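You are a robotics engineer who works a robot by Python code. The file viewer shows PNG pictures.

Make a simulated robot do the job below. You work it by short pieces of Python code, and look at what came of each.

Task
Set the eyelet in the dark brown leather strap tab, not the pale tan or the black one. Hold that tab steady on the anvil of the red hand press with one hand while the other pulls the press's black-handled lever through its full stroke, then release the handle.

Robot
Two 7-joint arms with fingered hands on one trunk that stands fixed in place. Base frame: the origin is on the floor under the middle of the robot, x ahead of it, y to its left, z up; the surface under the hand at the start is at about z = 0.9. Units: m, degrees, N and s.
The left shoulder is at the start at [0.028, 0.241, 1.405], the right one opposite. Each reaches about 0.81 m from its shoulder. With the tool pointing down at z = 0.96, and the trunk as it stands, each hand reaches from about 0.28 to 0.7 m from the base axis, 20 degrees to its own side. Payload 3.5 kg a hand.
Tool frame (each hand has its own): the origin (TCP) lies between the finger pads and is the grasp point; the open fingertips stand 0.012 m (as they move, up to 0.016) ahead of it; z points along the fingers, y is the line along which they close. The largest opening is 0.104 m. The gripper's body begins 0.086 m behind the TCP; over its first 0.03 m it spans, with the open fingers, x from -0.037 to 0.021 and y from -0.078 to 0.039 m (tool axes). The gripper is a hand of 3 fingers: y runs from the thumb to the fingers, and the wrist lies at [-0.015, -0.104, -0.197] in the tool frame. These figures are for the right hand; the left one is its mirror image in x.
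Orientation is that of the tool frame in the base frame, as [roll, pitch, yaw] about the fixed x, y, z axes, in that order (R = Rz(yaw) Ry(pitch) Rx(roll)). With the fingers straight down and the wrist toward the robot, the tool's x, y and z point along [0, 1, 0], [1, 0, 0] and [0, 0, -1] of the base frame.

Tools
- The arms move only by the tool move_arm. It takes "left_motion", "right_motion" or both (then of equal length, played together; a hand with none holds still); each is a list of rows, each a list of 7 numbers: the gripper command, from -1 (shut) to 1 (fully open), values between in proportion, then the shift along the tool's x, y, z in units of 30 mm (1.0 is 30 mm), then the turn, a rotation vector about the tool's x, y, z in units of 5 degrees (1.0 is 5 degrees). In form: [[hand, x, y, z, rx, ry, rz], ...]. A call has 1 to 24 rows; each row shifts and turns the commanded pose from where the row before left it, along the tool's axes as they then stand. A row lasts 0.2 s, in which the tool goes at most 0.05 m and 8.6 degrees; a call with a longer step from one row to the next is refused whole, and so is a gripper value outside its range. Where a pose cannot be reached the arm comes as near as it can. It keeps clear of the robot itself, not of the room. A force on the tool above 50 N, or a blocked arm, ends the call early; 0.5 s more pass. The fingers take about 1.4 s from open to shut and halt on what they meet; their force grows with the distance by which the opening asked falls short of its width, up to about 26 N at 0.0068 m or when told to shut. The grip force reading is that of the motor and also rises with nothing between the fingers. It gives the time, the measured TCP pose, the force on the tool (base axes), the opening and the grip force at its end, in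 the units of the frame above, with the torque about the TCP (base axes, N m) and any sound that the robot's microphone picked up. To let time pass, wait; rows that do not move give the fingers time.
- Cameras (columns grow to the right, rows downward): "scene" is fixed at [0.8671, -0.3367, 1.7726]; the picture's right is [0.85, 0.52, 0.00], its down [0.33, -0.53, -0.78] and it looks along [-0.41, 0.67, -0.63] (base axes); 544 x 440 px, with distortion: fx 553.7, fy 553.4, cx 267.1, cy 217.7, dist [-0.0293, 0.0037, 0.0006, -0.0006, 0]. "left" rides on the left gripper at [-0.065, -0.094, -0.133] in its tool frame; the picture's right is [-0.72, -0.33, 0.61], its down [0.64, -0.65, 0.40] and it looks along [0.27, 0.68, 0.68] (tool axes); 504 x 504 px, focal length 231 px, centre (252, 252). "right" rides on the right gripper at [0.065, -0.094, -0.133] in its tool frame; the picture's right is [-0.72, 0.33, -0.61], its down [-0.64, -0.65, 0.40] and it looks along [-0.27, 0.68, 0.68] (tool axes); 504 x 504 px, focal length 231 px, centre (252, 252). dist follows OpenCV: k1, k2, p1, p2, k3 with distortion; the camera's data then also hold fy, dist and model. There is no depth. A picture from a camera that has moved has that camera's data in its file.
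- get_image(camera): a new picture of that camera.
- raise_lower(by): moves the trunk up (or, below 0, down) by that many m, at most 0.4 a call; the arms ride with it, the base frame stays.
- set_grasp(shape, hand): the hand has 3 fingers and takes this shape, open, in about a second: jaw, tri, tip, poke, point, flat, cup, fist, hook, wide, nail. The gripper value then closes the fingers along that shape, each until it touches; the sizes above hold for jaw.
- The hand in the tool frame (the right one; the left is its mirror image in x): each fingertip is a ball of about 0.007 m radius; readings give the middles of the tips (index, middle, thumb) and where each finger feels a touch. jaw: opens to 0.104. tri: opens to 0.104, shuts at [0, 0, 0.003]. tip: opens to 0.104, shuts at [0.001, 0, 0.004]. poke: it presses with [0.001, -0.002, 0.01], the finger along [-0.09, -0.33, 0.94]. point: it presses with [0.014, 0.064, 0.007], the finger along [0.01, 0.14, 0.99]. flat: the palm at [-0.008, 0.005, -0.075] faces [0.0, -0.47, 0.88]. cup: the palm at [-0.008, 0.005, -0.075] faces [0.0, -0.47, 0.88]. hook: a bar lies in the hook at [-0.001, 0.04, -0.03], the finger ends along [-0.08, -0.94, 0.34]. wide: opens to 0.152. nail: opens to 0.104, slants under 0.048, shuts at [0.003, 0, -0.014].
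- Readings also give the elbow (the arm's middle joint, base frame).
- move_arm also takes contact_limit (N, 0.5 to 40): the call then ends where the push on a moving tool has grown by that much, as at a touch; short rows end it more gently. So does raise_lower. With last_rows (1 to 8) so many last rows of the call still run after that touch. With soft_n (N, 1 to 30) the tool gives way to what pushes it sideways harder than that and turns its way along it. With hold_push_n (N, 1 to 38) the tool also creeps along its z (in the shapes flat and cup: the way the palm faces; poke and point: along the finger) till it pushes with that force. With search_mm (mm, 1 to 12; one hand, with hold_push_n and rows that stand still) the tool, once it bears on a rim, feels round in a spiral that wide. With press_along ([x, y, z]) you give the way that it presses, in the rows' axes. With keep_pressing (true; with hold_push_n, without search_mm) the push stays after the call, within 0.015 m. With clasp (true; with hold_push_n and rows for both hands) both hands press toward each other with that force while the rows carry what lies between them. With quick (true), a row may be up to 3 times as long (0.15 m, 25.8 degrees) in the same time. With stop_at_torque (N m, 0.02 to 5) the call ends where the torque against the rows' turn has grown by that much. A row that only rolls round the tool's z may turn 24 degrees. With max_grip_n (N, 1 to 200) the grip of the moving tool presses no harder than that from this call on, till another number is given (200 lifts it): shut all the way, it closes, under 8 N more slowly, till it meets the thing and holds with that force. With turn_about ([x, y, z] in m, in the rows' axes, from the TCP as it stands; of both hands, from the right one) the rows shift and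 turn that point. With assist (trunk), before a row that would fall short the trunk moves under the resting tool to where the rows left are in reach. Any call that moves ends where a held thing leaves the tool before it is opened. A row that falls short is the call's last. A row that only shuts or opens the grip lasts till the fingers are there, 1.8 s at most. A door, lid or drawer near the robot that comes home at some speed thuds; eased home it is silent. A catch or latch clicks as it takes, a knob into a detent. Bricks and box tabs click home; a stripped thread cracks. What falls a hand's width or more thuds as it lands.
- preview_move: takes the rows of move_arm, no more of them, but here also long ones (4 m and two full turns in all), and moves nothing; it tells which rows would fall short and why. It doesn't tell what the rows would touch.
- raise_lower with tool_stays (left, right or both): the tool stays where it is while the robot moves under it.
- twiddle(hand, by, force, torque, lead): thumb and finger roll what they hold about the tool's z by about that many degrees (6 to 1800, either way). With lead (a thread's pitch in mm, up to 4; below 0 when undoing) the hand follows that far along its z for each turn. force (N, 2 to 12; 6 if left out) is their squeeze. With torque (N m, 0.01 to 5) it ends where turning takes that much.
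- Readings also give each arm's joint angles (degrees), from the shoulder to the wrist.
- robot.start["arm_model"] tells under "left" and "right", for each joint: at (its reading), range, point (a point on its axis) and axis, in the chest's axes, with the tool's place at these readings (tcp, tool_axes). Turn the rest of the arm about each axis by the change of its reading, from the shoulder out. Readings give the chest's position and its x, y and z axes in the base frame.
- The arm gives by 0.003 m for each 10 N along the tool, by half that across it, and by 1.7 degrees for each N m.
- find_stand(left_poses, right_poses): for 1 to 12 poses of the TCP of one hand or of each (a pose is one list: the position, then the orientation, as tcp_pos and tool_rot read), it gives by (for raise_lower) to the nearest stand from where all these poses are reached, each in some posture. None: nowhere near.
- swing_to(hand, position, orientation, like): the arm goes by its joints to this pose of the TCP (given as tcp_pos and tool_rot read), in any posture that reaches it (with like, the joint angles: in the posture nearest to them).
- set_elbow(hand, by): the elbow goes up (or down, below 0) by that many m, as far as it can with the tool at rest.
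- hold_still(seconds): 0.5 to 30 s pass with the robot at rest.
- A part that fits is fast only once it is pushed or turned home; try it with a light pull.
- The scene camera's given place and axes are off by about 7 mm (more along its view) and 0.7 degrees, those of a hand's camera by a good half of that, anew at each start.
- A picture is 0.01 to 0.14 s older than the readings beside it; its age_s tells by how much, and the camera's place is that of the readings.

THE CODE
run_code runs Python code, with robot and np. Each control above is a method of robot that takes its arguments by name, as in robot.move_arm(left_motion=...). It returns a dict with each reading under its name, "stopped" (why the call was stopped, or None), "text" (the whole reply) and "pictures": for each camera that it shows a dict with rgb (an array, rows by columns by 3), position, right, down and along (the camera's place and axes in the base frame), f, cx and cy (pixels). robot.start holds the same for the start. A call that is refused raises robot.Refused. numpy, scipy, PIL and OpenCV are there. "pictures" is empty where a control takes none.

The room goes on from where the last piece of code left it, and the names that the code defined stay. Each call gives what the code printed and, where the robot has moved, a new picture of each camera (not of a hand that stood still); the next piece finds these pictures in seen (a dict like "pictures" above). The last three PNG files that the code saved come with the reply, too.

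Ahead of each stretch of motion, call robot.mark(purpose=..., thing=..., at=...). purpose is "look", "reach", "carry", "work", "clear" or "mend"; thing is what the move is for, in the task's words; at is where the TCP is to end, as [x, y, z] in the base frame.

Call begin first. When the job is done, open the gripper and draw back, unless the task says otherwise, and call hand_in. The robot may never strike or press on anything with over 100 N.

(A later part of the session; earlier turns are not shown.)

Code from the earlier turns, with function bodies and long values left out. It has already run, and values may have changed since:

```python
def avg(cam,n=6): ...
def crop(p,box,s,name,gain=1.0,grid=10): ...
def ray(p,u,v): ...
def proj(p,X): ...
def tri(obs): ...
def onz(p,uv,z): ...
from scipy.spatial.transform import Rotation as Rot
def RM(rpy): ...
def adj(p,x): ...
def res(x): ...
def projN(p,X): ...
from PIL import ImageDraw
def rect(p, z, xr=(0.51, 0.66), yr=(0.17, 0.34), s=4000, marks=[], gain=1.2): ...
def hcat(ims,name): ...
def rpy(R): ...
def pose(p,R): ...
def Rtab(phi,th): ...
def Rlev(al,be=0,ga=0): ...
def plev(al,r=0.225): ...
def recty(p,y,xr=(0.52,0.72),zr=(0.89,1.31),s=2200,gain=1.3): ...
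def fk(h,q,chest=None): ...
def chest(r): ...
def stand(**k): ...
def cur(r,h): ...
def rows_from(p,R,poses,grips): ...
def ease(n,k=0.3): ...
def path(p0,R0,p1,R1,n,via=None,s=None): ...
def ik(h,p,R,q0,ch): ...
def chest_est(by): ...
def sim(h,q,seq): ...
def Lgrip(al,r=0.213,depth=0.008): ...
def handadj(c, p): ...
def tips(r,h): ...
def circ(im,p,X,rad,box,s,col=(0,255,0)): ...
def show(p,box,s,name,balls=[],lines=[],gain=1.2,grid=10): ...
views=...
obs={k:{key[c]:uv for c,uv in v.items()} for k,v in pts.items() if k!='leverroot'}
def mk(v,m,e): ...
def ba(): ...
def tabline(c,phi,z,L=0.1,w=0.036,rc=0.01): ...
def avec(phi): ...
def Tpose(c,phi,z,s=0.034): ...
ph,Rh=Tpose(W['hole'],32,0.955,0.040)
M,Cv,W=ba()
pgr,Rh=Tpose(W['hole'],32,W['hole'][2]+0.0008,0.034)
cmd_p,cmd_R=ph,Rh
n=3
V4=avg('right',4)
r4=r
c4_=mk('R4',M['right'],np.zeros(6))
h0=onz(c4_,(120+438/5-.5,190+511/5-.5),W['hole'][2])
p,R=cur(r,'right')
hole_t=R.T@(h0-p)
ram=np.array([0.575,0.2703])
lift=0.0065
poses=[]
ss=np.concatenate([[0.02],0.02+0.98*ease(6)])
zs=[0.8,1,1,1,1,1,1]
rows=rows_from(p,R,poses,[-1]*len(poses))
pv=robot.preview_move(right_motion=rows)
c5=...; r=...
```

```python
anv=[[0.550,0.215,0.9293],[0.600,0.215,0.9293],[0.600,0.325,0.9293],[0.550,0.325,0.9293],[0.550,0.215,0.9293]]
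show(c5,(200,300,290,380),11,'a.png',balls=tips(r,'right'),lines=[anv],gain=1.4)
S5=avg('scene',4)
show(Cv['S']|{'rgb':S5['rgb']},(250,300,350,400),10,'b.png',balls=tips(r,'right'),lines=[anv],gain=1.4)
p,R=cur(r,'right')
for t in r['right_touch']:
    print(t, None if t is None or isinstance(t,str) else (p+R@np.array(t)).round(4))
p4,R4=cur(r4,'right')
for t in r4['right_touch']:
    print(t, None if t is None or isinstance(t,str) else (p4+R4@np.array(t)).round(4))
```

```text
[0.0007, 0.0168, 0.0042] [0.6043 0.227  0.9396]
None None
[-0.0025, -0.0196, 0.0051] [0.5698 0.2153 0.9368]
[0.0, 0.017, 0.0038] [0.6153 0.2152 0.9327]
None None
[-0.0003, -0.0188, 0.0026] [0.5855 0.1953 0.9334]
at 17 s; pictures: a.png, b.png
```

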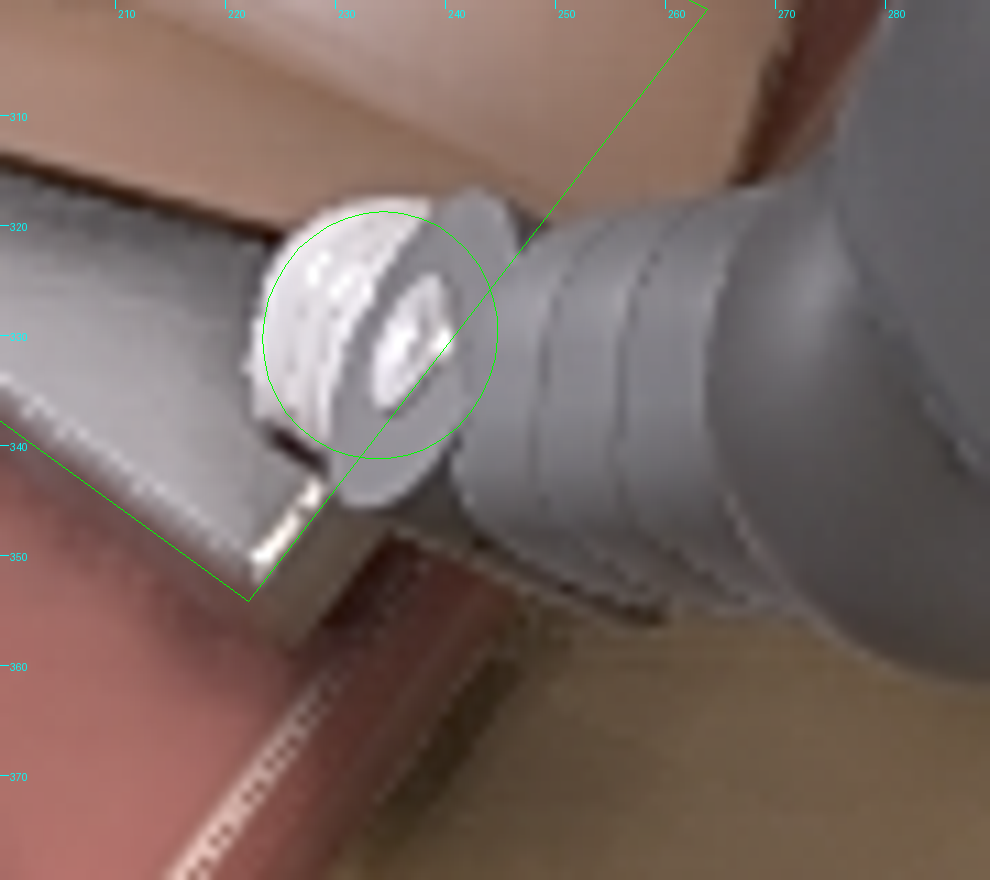

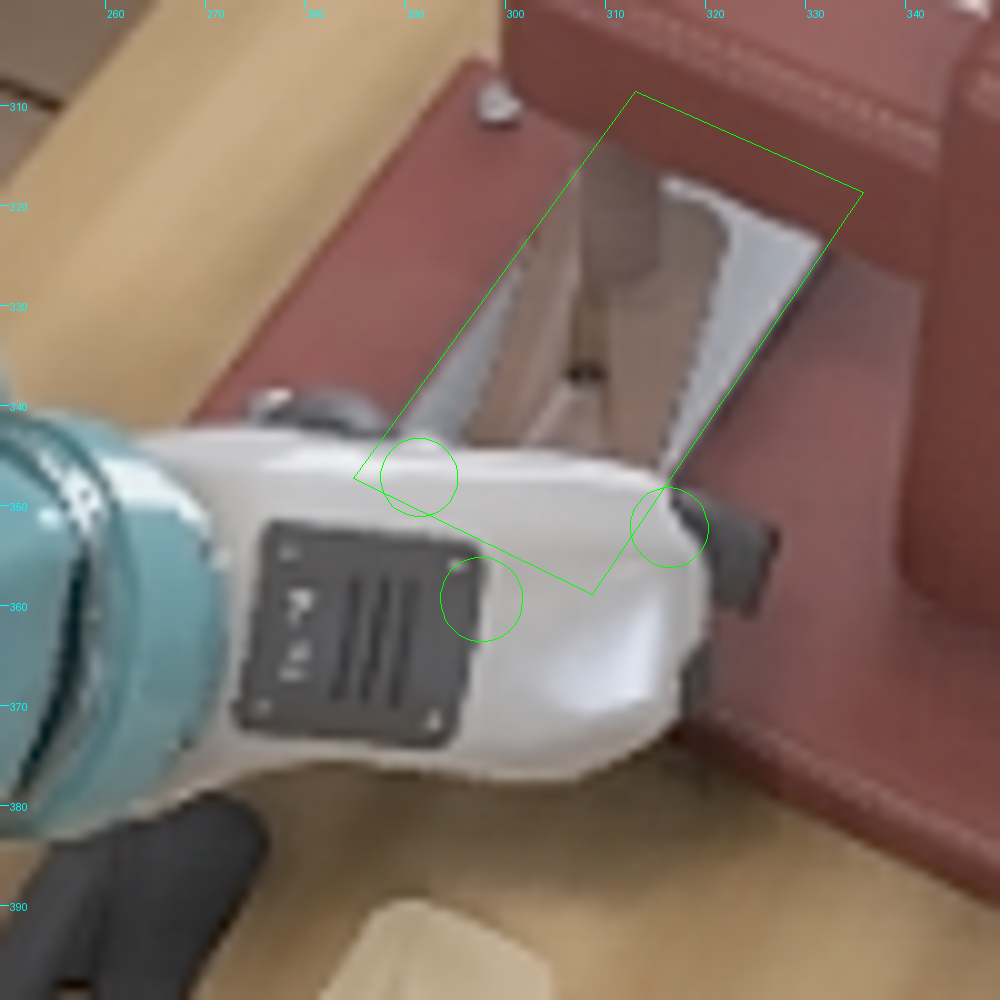

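```python
h1,e=tri([(c5,(208.1,293.3)),(Cv['S'],(308,337.3))]); print(h1,e)
p,R=cur(r,'right'); ht=R.T@(h1-p); print(ht,hole_t)
dphi=90-r['right_tool_rot'][2]
poses=[]
ss=np.concatenate([[0.0],ease(4)]); zs=[1,1,1,1,1]
ss[0]=0.03
for s,z in zip(ss,zs):
    Q=Rot.from_euler('z',dphi*s,degrees=True).as_matrix()@R
    hc=h1+s*np.array([ram[0]-h1[0],ram[1]-h1[1],0])+[0,0,0.0025*z]
    poses.append((hc-Q@ht,Q))
rows=rows_from(p,R,poses,[-1]*len(poses))
robot.mark(purpose='carry',thing='dark brown leather strap tab onto the anvil, hole under the ram',at=[float(v) for v in poses[-1][0]])
r=robot.move_arm(right_motion=rows,contact_limit=6); print(r['text'],poses[-1][0])
def lookR(name):
    global cR,cS
    views[name]=('right',avg('right',4)); cR=mk(name,M['right'],np.zeros(6)); cS=Cv['S']|{'rgb':avg('scene',4)['rgb']}
    L=[tabline(ram,0,0.9336),[[*ram,0.9336],[*ram,0.9526]],anv]
    show(cR,(130,230,290,370),6,'a.png',lines=L)
    show(cS,(280,300,345,365),14,'b.png',lines=L,gain=1.4,grid=5)
    print(tips(r,'right').round(4))
lookR('R6')
```

```text
[0.57813094 0.25183162 0.93711962] [[0.0, 0.0], [-0.0, -0.0]]
[ 0.02093421 -0.00133649  0.02798236] [0.02407348 0.0004959  0.02668484]
t: 18.8
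left_tcp_pos: [0.5801, 0.3406, 1.2865]
left_tool_rot: [144.1, 54.3, 59.3]
left_wrist_force: [-0.4, 0.5, 0.9]
left_moment: [0.0, -0.04, -0.02]
left_width: 0.0828
left_grip_force: 0.1
left_shape: jaw
left_fingertips: [[-0.0062, 0.0483, 0.0035], [0.011, 0.0481, 0.0039], [0.0, -0.0507, 0.0025]]
left_joint angles: [128.7, 48.7, -28.4, 57.8, 98.7, -89.0, 34.2]
left_elbow: [0.3333, 0.4602, 1.0876]
right_tcp_pos: [0.578, 0.2364, 0.9435]
right_tool_rot: [-179.7, -45.2, 89.7]
right_wrist_force: [-0.5, 0.2, 0.1]
right_moment: [0.02, -0.02, 0.0]
right_width: 0.0336
right_grip_force: 3.0
right_shape: tip
right_fingertips: [[-0.0003, 0.0221, 0.0042], [-0.0093, -0.0037, -0.0541], [-0.001, -0.0253, 0.0032]]
right_touch: [[0.0, 0.017, 0.0036], -, [-0.002, -0.0183, 0.0038]]
right_joint angles: [122.1, -3.9, -88.7, 83.8, -123.1, 55.3, -61.9]
right_elbow: [0.4355, -0.1932, 1.0589]
right joints allow a turn about the tool's z of: [50.0, -120.0]
trunk travel left (down, up): [-0.1, 0.654]
chest position: [0.1246, -0.0005, 1.0038]
chest axes: [[0.9391, -0.0001, -0.3438], [0.0, 1.0, -0.0001], [0.3438, 0.0001, 0.9391]] [0.57643416 0.23571418 0.9446    ]
[[0.6001 0.2391 0.9402]
 [0.5743 0.1915 0.975 ]
 [0.5527 0.238  0.9406]]
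at 19 s; pictures: scene, right, a.png, b.png
```

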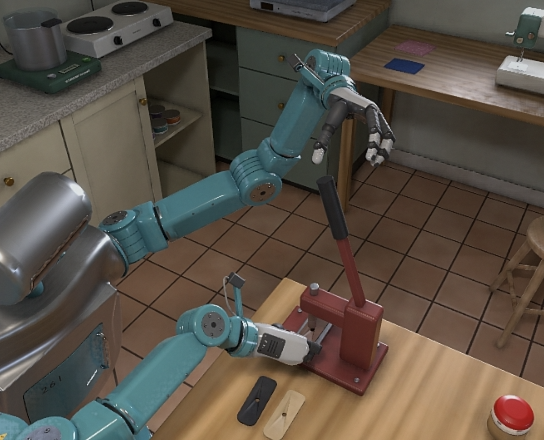

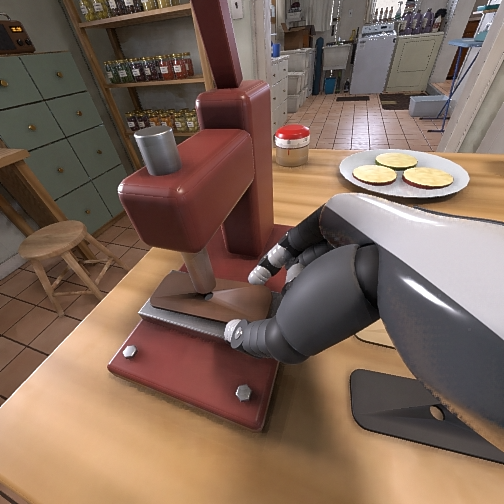

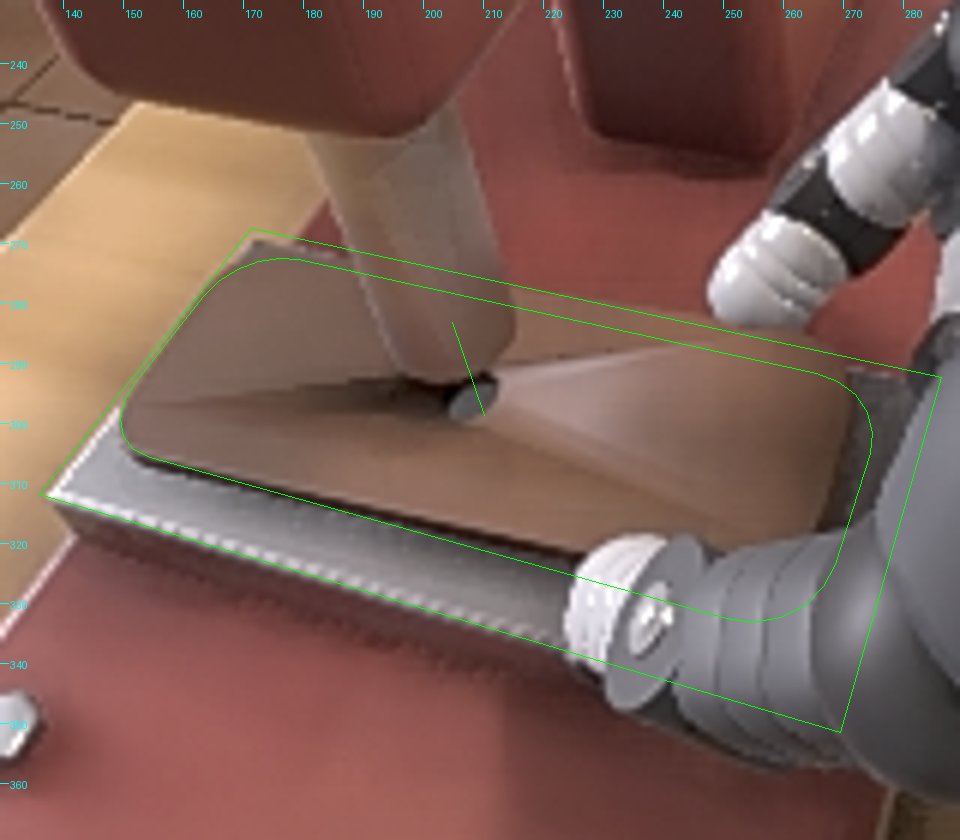

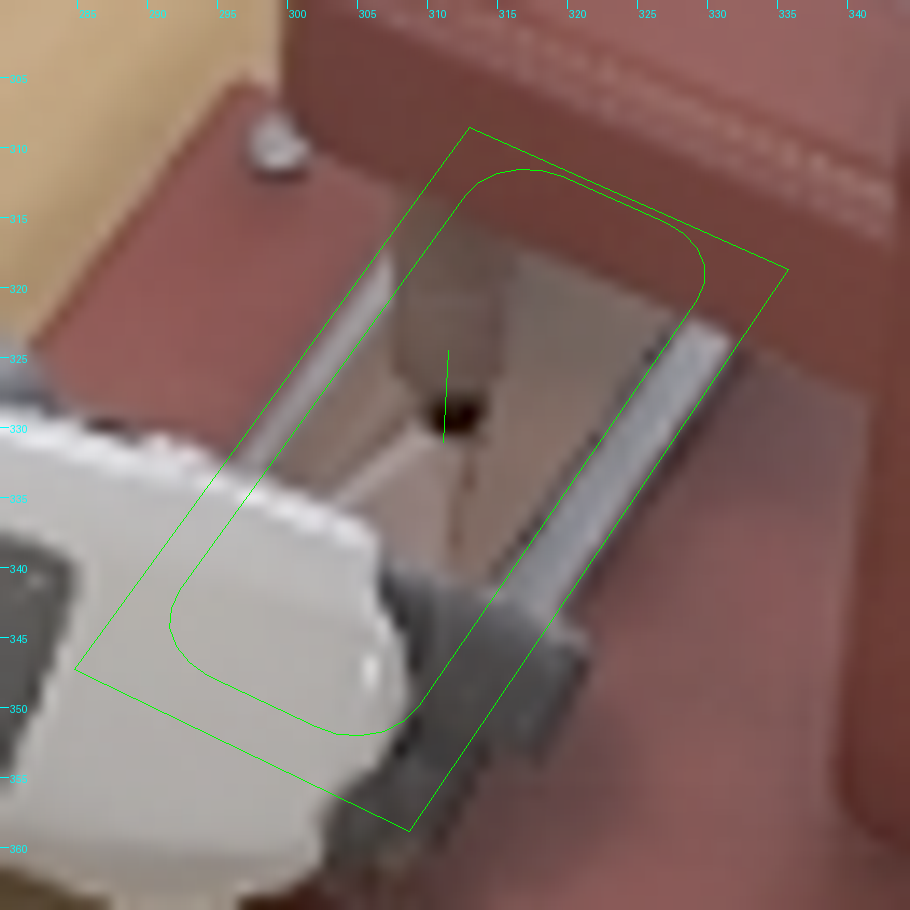

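```python
h2,e=tri([(cR,(208.5,296.5)),(cS,(312,329.3))]); print(h2,e)
p,R=cur(r,'right')
d=np.array([ram[0]-h2[0],ram[1]-h2[1],0.0]); print('offset',d)
robot.mark(purpose='carry',thing='dark brown leather strap tab onto the anvil, hole under the ram',at=[float(v) for v in p+d+[0,0,-0.002]])
rows=rows_from(p,R,[(p+d,R),(p+d+[0,0,-0.0025],R)],[-1,-1])
r=robot.move_arm(right_motion=rows,contact_limit=2.5); print(r['stopped'],r['right_tcp_pos'],r['right_wrist_force'],r['right_touch'])
g=2*0.044/0.104-1
r=robot.move_arm(right_motion=[[g,0,0,0,0,0,0]]); print(r['text'])
lookR('R7')
```

```text
[0.57530036 0.27197076 0.93636764] [[-0.7, -0.6], [-0.2, 0.3]]
offset [-0.00030036 -0.00167076  0.        ]
None [0.5768, 0.2329, 0.9417] [-0.7, -0.7, -0.3] [[0.0007, 0.0163, 0.0036], None, [-0.0009, -0.0196, 0.0033]]
t: 21.1
left_tcp_pos: [0.5802, 0.3405, 1.2865]
left_tool_rot: [144.1, 54.2, 59.4]
left_wrist_force: [0.6, 0.7, -0.2]
left_mean force: [-0.1, 0.09, -0.17]
left_moment: [0.0, 0.0, 0.01]
left_width: 0.0828
left_grip_force: 0.0
left_shape: jaw
left_fingertips: [[-0.0062, 0.0483, 0.0035], [0.011, 0.0481, 0.0039], [0.0, -0.0507, 0.0025]]
left_joint angles: [128.7, 48.7, -28.4, 57.9, 98.7, -89.0, 34.2]
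left_elbow: [0.3324, 0.4543, 1.0868]
right_tcp_pos: [0.5769, 0.2328, 0.9418]
right_tool_rot: [-179.7, -45.2, 89.8]
right_wrist_force: [0.1, -0.4, 0.2]
right_mean force: [-0.1, 0.15, -0.09]
right_moment: [-0.04, -0.02, -0.03]
right_width: 0.0434
right_grip_force: 0.1
right_shape: tip
right_fingertips: [[-0.0002, 0.0292, 0.0036], [-0.0094, -0.0038, -0.0477], [0.0002, -0.0309, 0.0031]]
right_joint angles: [121.9, -3.4, -88.9, 84.4, -123.3, 55.3, -61.7]
right_elbow: [0.4345, -0.1946, 1.0587]
right joints allow a turn about the tool's z of: [60.0, -120.0]
trunk travel left (down, up): [-0.1, 0.654]
chest position: [0.1246, -0.0005, 1.0039]
chest axes: [[0.9391, 0.0, -0.3437], [0.0, 1.0, 0.0], [0.3437, 0.0, 0.9391]]
[[0.6061 0.2352 0.939 ]
 [0.5732 0.1923 0.9688]
 [0.546  0.2351 0.9399]]
at 21 s; pictures: scene, right, a.png, b.png
```

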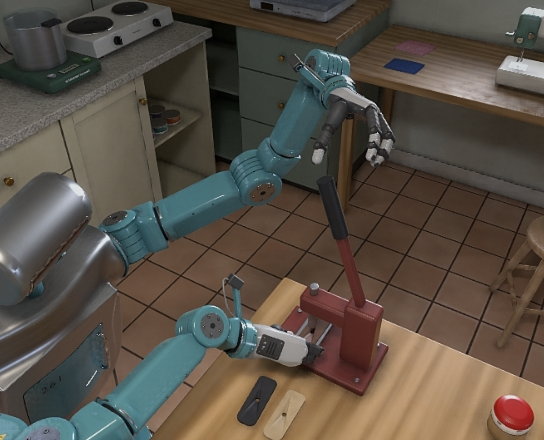

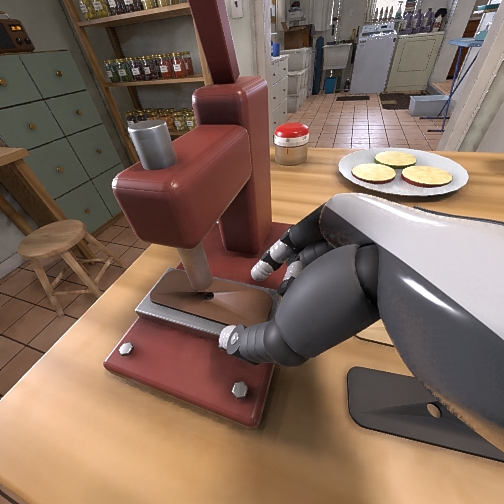

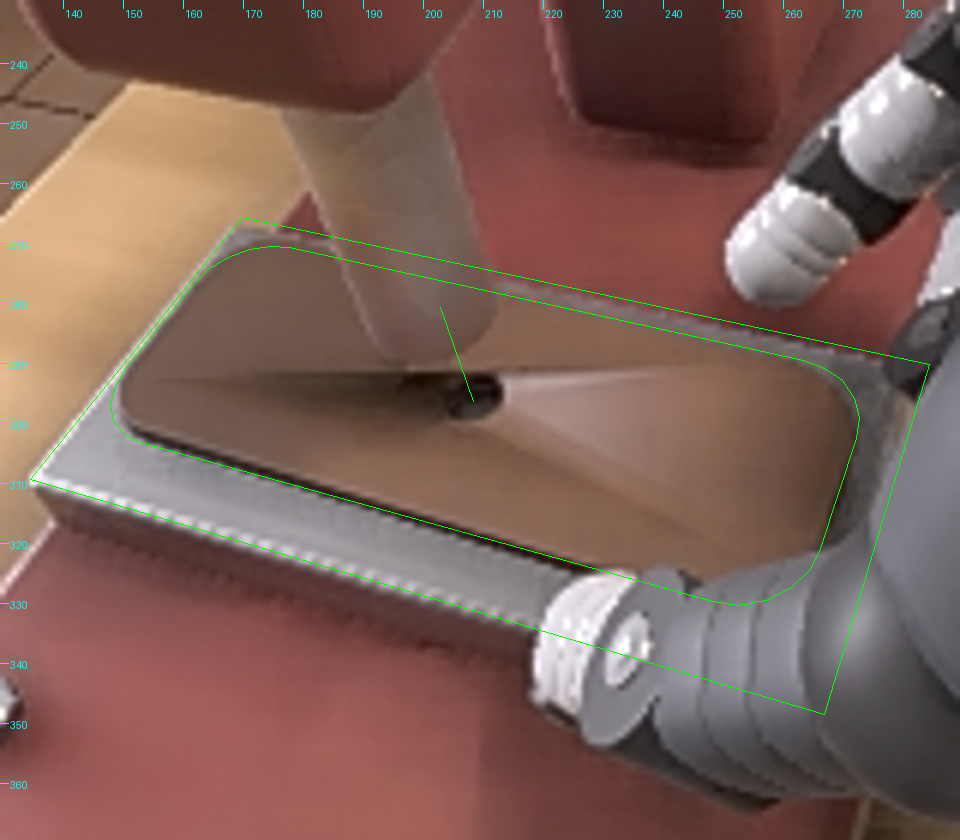

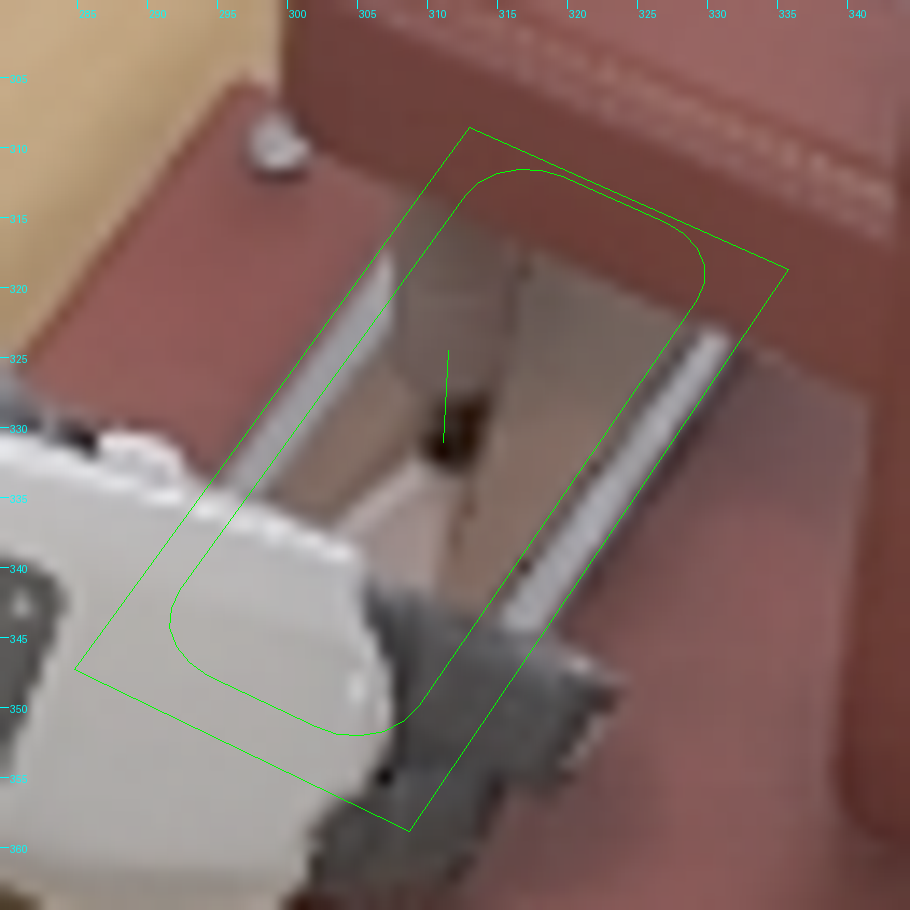

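```python
p,R=cur(r,'right'); g2=2*0.008/0.104-1
robot.mark(purpose='work',thing='hold the dark brown leather strap tab steady on the anvil',at=[float(p[0]),float(p[1]),0.946])
rows=rows_from(p,R,[(p+[0,0,0.008],R),(p+[0,0,0.009],R),(p+[0,0,0.009],R)],[g,(g+g2)/2,g2])
r=robot.move_arm(right_motion=rows); print(r['stopped'],r['right_tcp_pos'],r['right_width'],r['right_wrist_force'],r.get('right_touch'),tips(r,'right').round(4))
p,R=cur(r,'right'); dn=[float(v) for v in R.T@np.array([0,0,-1.])]
if r['stopped'] is None and not r.get('right_touch'):
    r=robot.move_arm(right_motion=[[g2,0,0,0,0,0,0]]*5,hold_push_n=8,press_along=dn,keep_pressing=True); print(r['text'])
lookR('R8')
```

```text
None [0.5767, 0.2339, 0.9523] 0.0055 [1.0, 0.4, 0.2] None [[0.5878 0.2375 0.9504]
 [0.573  0.1934 0.9793]
 [0.5638 0.2362 0.9505]]
t: 25.4
left_tcp_pos: [0.579, 0.3402, 1.2863]
left_tool_rot: [144.1, 54.2, 59.4]
left_wrist_force: [-0.3, -0.8, 0.7]
left_mean force: [-0.08, 0.18, 0.15]
left_moment: [0.01, 0.01, -0.01]
left_width: 0.0828
left_grip_force: 0.1
left_shape: jaw
left_fingertips: [[-0.0062, 0.0483, 0.0035], [0.011, 0.0481, 0.0039], [0.0, -0.0507, 0.0025]]
left_joint angles: [128.7, 48.7, -28.4, 57.9, 98.7, -89.0, 34.2]
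left_elbow: [0.3331, 0.4593, 1.0837]
right_tcp_pos: [0.5764, 0.2329, 0.9445]
right_tool_rot: [-179.8, -45.6, 89.9]
right_wrist_force: [-1.0, -1.1, 9.4]
right_mean force: [0.01, 0.05, 5.58]
right_still pressing with: 8
right_moment: [0.08, 0.05, -0.01]
right_width: 0.0054
right_grip_force: 0.1
right_shape: tip
right_fingertips: [[0.0012, 0.0111, 0.0039], [-0.0083, -0.0037, -0.0477], [0.0019, -0.0115, 0.0023]]
right_touch: [[-0.003, 0.0115, 0.011], -, [-0.0034, -0.0129, 0.0121]]
right_joint angles: [121.9, -3.1, -88.6, 84.6, -123.5, 55.1, -61.7]
right_elbow: [0.434, -0.1956, 1.056]
right joints allow a turn about the tool's z of: [60.0, -120.0]
trunk travel left (down, up): [-0.1, 0.654]
chest position: [0.1241, -0.0008, 1.004]
chest axes: [[0.9393, 0.0001, -0.3431], [0.0, 1.0, 0.0003], [0.3431, -0.0003, 0.9393]]
[[0.5875 0.2365 0.9426]
 [0.5728 0.193  0.972 ]
 [0.5649 0.2359 0.9443]]
at 25 s; pictures: scene, right, a.png, b.png
```

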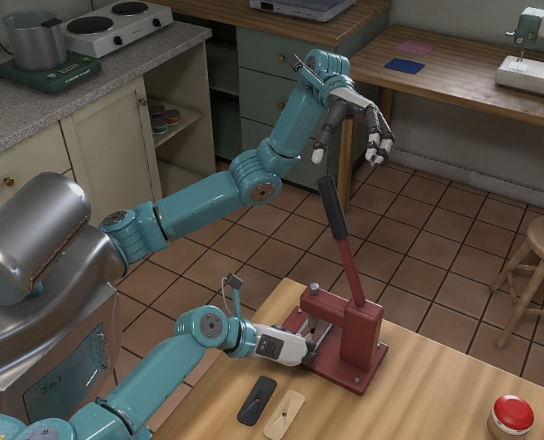

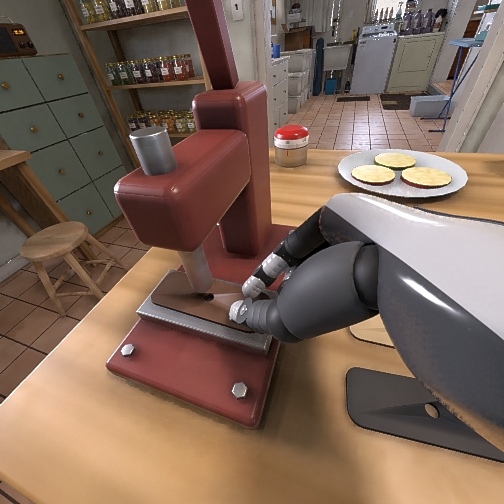

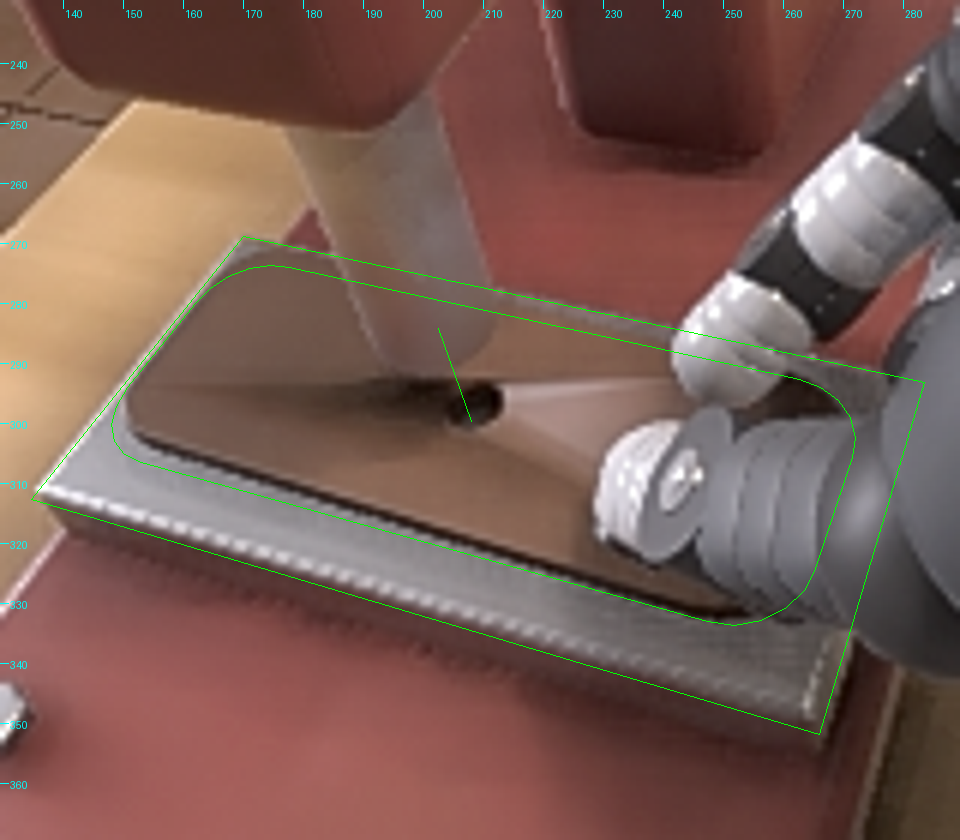

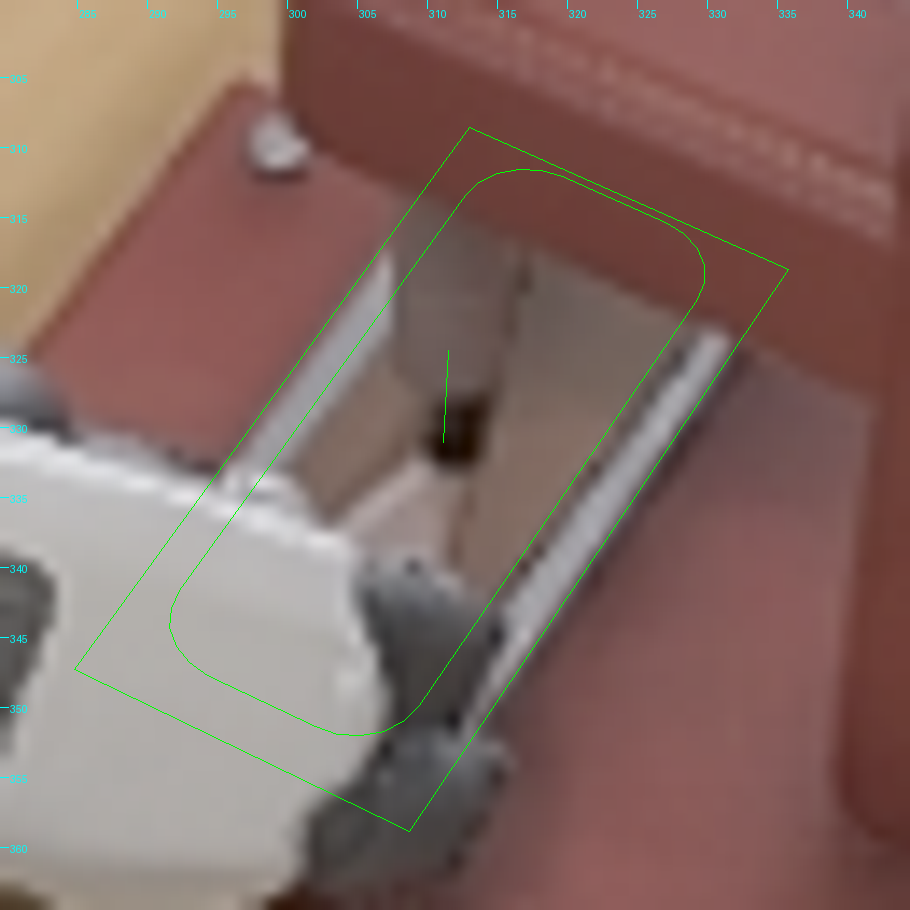

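```python
print('hole',onz(cR,(208.2,296.7),0.9336),onz(cS,(311.9,331.1),0.9336))
def ov(p,y):
    im=recty(p,y,xr=(0.54,0.71),zr=(0.99,1.30),s=3000); d=ImageDraw.Draw(im)
    f=lambda x,z:((x-0.54)*3000,(1.30-z)*3000)
    u=np.array([-np.sin(np.radians(20)),np.cos(np.radians(20))]); a=np.array([0.665,1.0545]); 
    d.line([f(*a),f(*(a+0.2456*u))],fill=(0,255,0)); d.line([f(0.665,0.99),f(0.665,1.07)],fill=(0,255,0))
    return im
hcat([ov(Cv['S'],0.2702),ov(Cv['R2'],0.2702),ov(Cv['R3'],0.2702),ov(Cv['R3'],0.2502)],'a.png')
piv=np.array([0.665,0.2702,1.053])
pl,Rl=cur(r,'left'); pg,Rg=Lgrip(20,0.213,0.010)
poses=path(pl,Rl,pg,Rg,4)+[Lgrip(a,0.213,0.010) for a in range(25,96,5)]
pv=robot.preview_move(left_motion=rows_from(pl,Rl,poses,[0.6]*len(poses))); print(pv['text'])
q=sim('left',r['left_joint angles'],[('grip',poses[:4],[chest(r)]*4)]+[('a%d'%a,[Lgrip(a)],[chest(r)]) for a in range(30,101,10)])
```

```text
hole [0.57768312 0.27153025 0.9336    ] [0.57618183 0.2710511  0.9336    ]
every row is in reach
left fingertips at the last pose, as now bent (base frame): [[0.452, 0.255, 1.083], [0.467, 0.263, 1.085], [0.465, 0.259, 0.986]]
left grip [116.  50. -29.  80.  98. -77.  47.] err 0.0 elbow [0.34 0.46 1.04] wrist [0.47 0.44 1.29]
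left a30 [104.  58. -21.  95. 101. -67.  45.] err 0.0 elbow [0.31 0.49 1.01] wrist [0.43 0.44 1.26]
left a40 [ 85.  64.  -7. 108. 103. -56.  41.] err 0.0 elbow [0.28 0.51 0.97] wrist [0.4  0.44 1.21]
left a50 [ 65.  58.  14. 118. 100. -54.  34.] err 0.0 elbow [0.27 0.5  0.91] wrist [0.37 0.44 1.16]
left a60 [ 52.  47.  27. 126. 100. -53.  23.] err 0.0 elbow [0.27 0.47 0.85] wrist [0.36 0.44 1.11]
left a70 [ 45.  35.  34. 130. 104. -55.   6.] err 0.0 elbow [0.26 0.43 0.79] wrist [0.35 0.44 1.06]
left a80 [ 40.  22.  38. 131. 110. -60. -13.] err 0.0 elbow [0.26 0.37 0.75] wrist [0.36 0.44 1.  ]
left a90 [ 38.  11.  41. 128. 118. -67. -33.] err 0.0 elbow [0.25 0.32 0.73] wrist [0.37 0.44 0.95]
left a100 [ 38.   4.  42. 121. 124. -77. -50.] err 0.0 elbow [0.25 0.28 0.72] wrist [0.39 0.44 0.9 ]
at 25 s; pictures: scene
```

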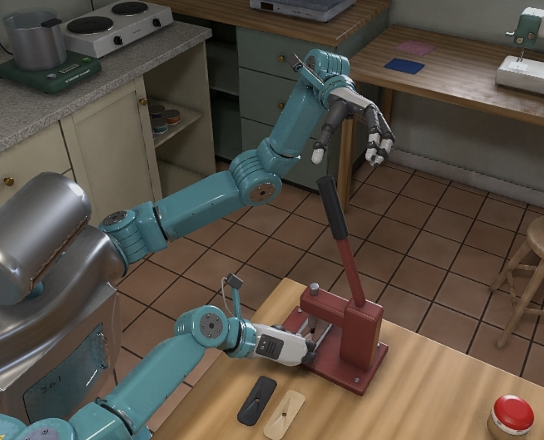

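View /workdir/runs/start0/a.png

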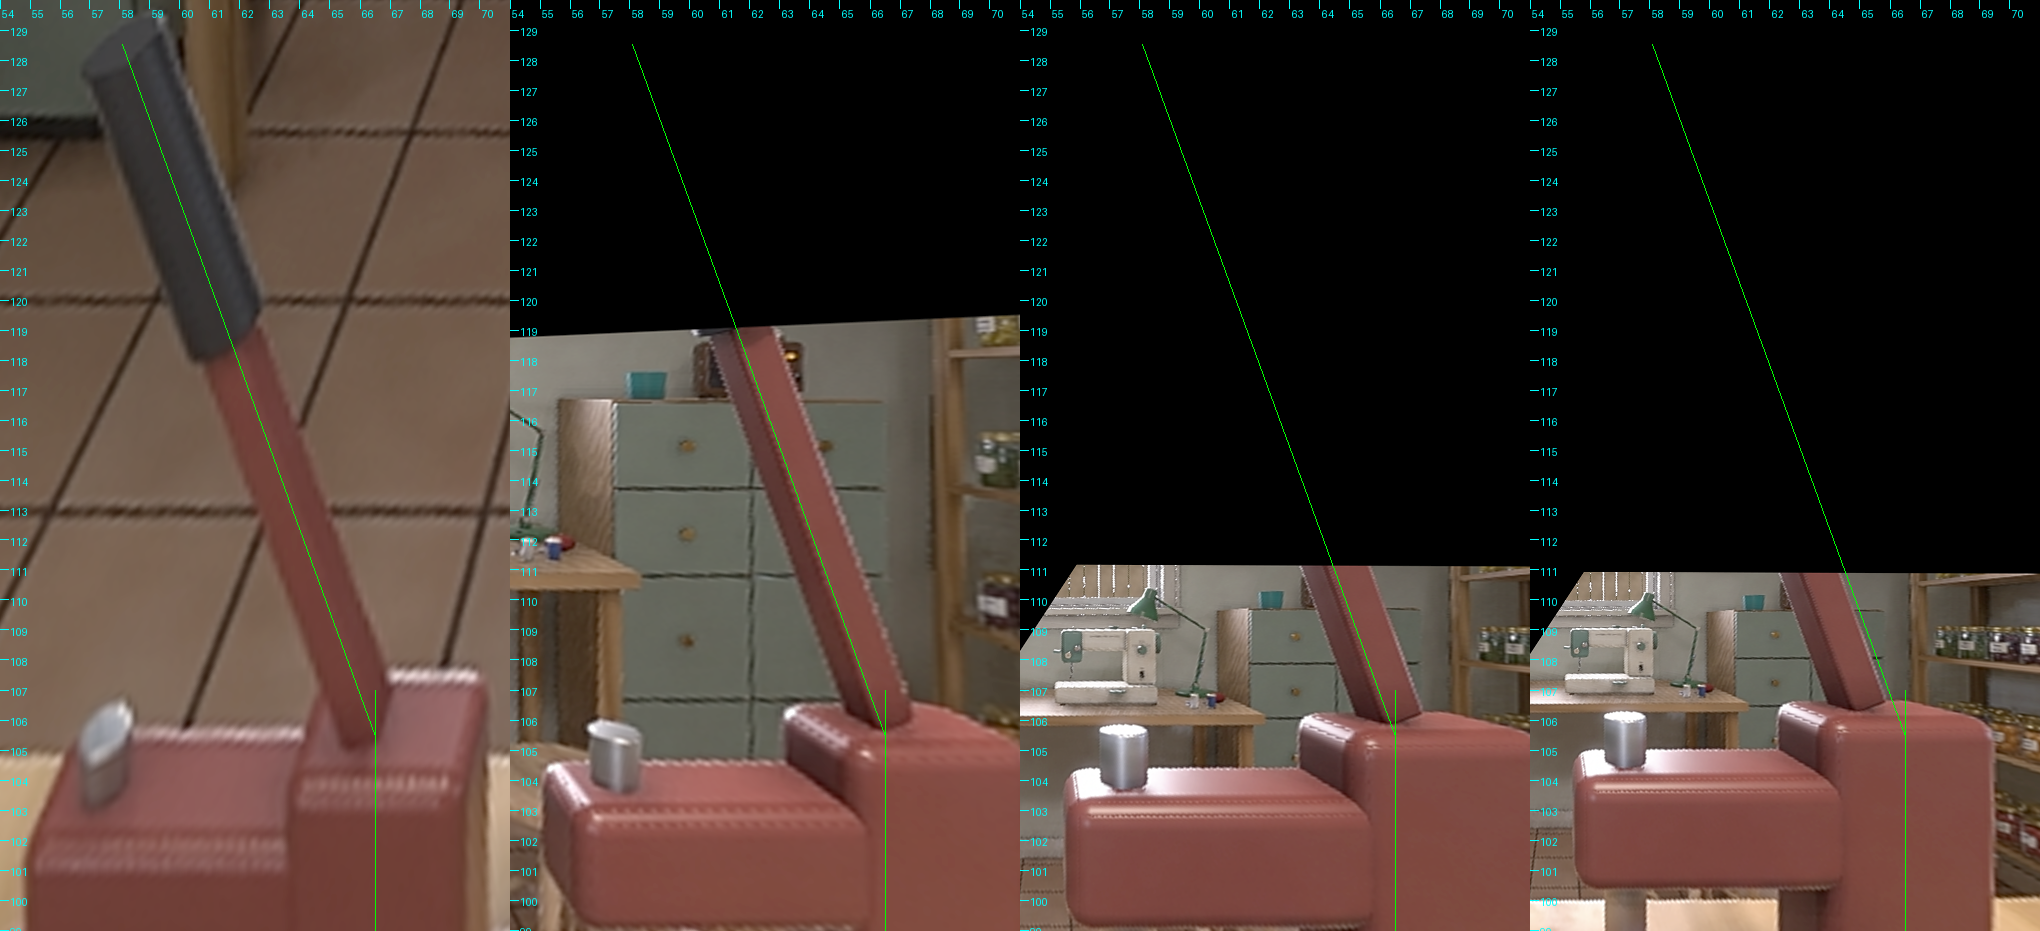

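```python
piv=np.array([0.664,0.2702,1.060]); RG=0.207; DP=0.010
pl,Rl=cur(r,'left'); pg,Rg=Lgrip(20,RG,DP)
robot.mark(purpose='reach',thing="the press's black-handled lever",at=[float(v) for v in pg])
rows=rows_from(pl,Rl,path(pl,Rl,pg,Rg,5),[0.6,0.5,0.35,0.2,0.05])
r=robot.move_arm(left_motion=rows); print(r['stopped'],r['left_tcp_pos'],pg,r['left_wrist_force'],r.get('left_touch'),r['right_wrist_force'],r.get('right_still pressing with'))
if r['stopped'] is None and np.linalg.norm(r['left_wrist_force'])<4:
    r=robot.move_arm(left_motion=[[-1,0,0,0,0,0,0]],max_grip_n=200); print(r['text'])
S9=Cv['S']|{'rgb':avg('scene',3)['rgb']}
show(S9,(270,130,400,260),7,'d.png',balls=tips(r,'left'),gain=1.4)
```

```text
None [0.596, 0.2607, 1.251] [0.59491193 0.26153975 1.24981791] [0.4, 0.6, -0.1] None [0.2, 1.5, 7.1] 8
t: 29.2
left_tcp_pos: [0.5954, 0.2596, 1.2502]
left_tool_rot: [144.0, 54.2, 59.1]
left_wrist_force: [0.9, -5.9, 1.0]
left_mean force: [0.2, -0.36, 0.24]
left_moment: [0.0, -0.08, 0.0]
left_width: 0.014
left_grip_force: 26.0
left_shape: jaw
left_fingertips: [[-0.0053, 0.0078, 0.0033], [0.0107, 0.0139, 0.0041], [-0.0014, -0.0138, 0.0011]]
left_touch: [[-0.0039, 0.009, -0.0056], [0.0117, 0.0104, 0.002], [0.0004, -0.0132, -0.0055]]
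left_joint angles: [116.5, 49.2, -28.9, 78.7, 97.8, -77.0, 46.1]
left_elbow: [0.3447, 0.4582, 1.0464]
right_tcp_pos: [0.5753, 0.2322, 0.9424]
right_tool_rot: [179.9, -45.5, 90.0]
right_wrist_force: [0.6, 1.8, 7.6]
right_mean force: [0.13, 0.39, 7.67]
right_still pressing with: 8
right_moment: [0.05, 0.01, -0.01]
right_width: 0.0104
right_grip_force: 6.2
right_shape: tip
right_fingertips: [[0.0021, 0.007, 0.0016], [-0.0082, -0.0011, -0.0583], [0.0035, -0.006, 0.0009]]
right_touch: [[-0.0019, 0.0049, 0.0067], -, [-0.0012, -0.0041, 0.0065]]
right_joint angles: [121.5, -3.2, -88.9, 84.8, -124.0, 55.0, -61.3]
right_elbow: [0.4353, -0.1919, 1.0555]
left joints allow a turn about the tool's z of: [80.0, -80.0]
trunk travel left (down, up): [-0.1, 0.654]
chest position: [0.1216, 0.0002, 1.0029]
chest axes: [[0.9399, 0.0002, -0.3416], [0.0, 1.0, 0.0006], [0.3416, -0.0006, 0.9399]]
at 29 s; pictures: scene, right, left, d.png
```

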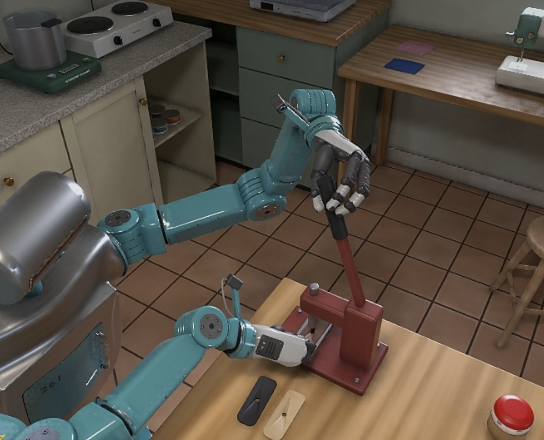

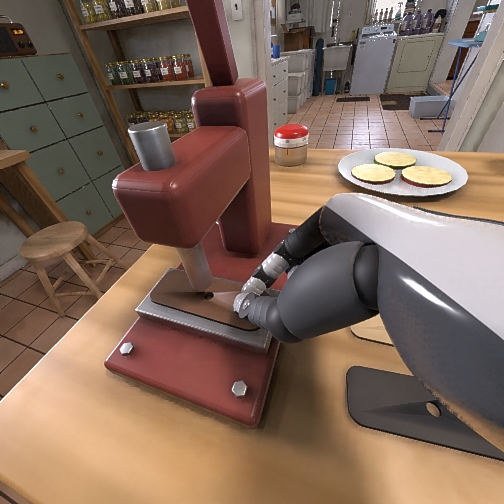

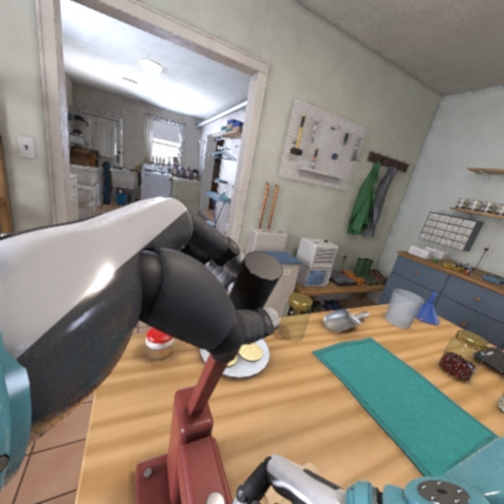

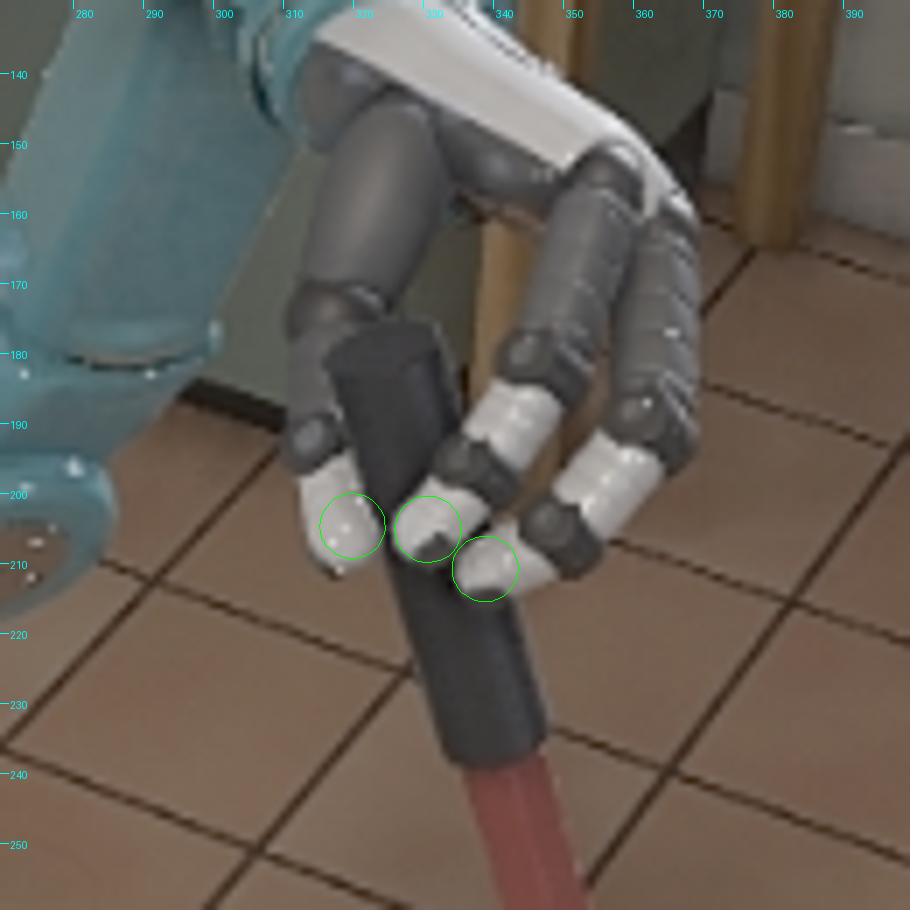

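```python
lookR('R9')
p,R=cur(r,'right'); print([None if t is None else (p+R@np.array(t)).round(4) for t in r['right_touch']])
```

```text
[[0.5823 0.2348 0.9428]
 [0.5741 0.1849 0.9774]
 [0.5693 0.2353 0.9443]]
[array([0.5802, 0.2356, 0.9364]), None, array([0.5712, 0.236 , 0.937 ])]
at 29 s; pictures: a.png, b.png
```

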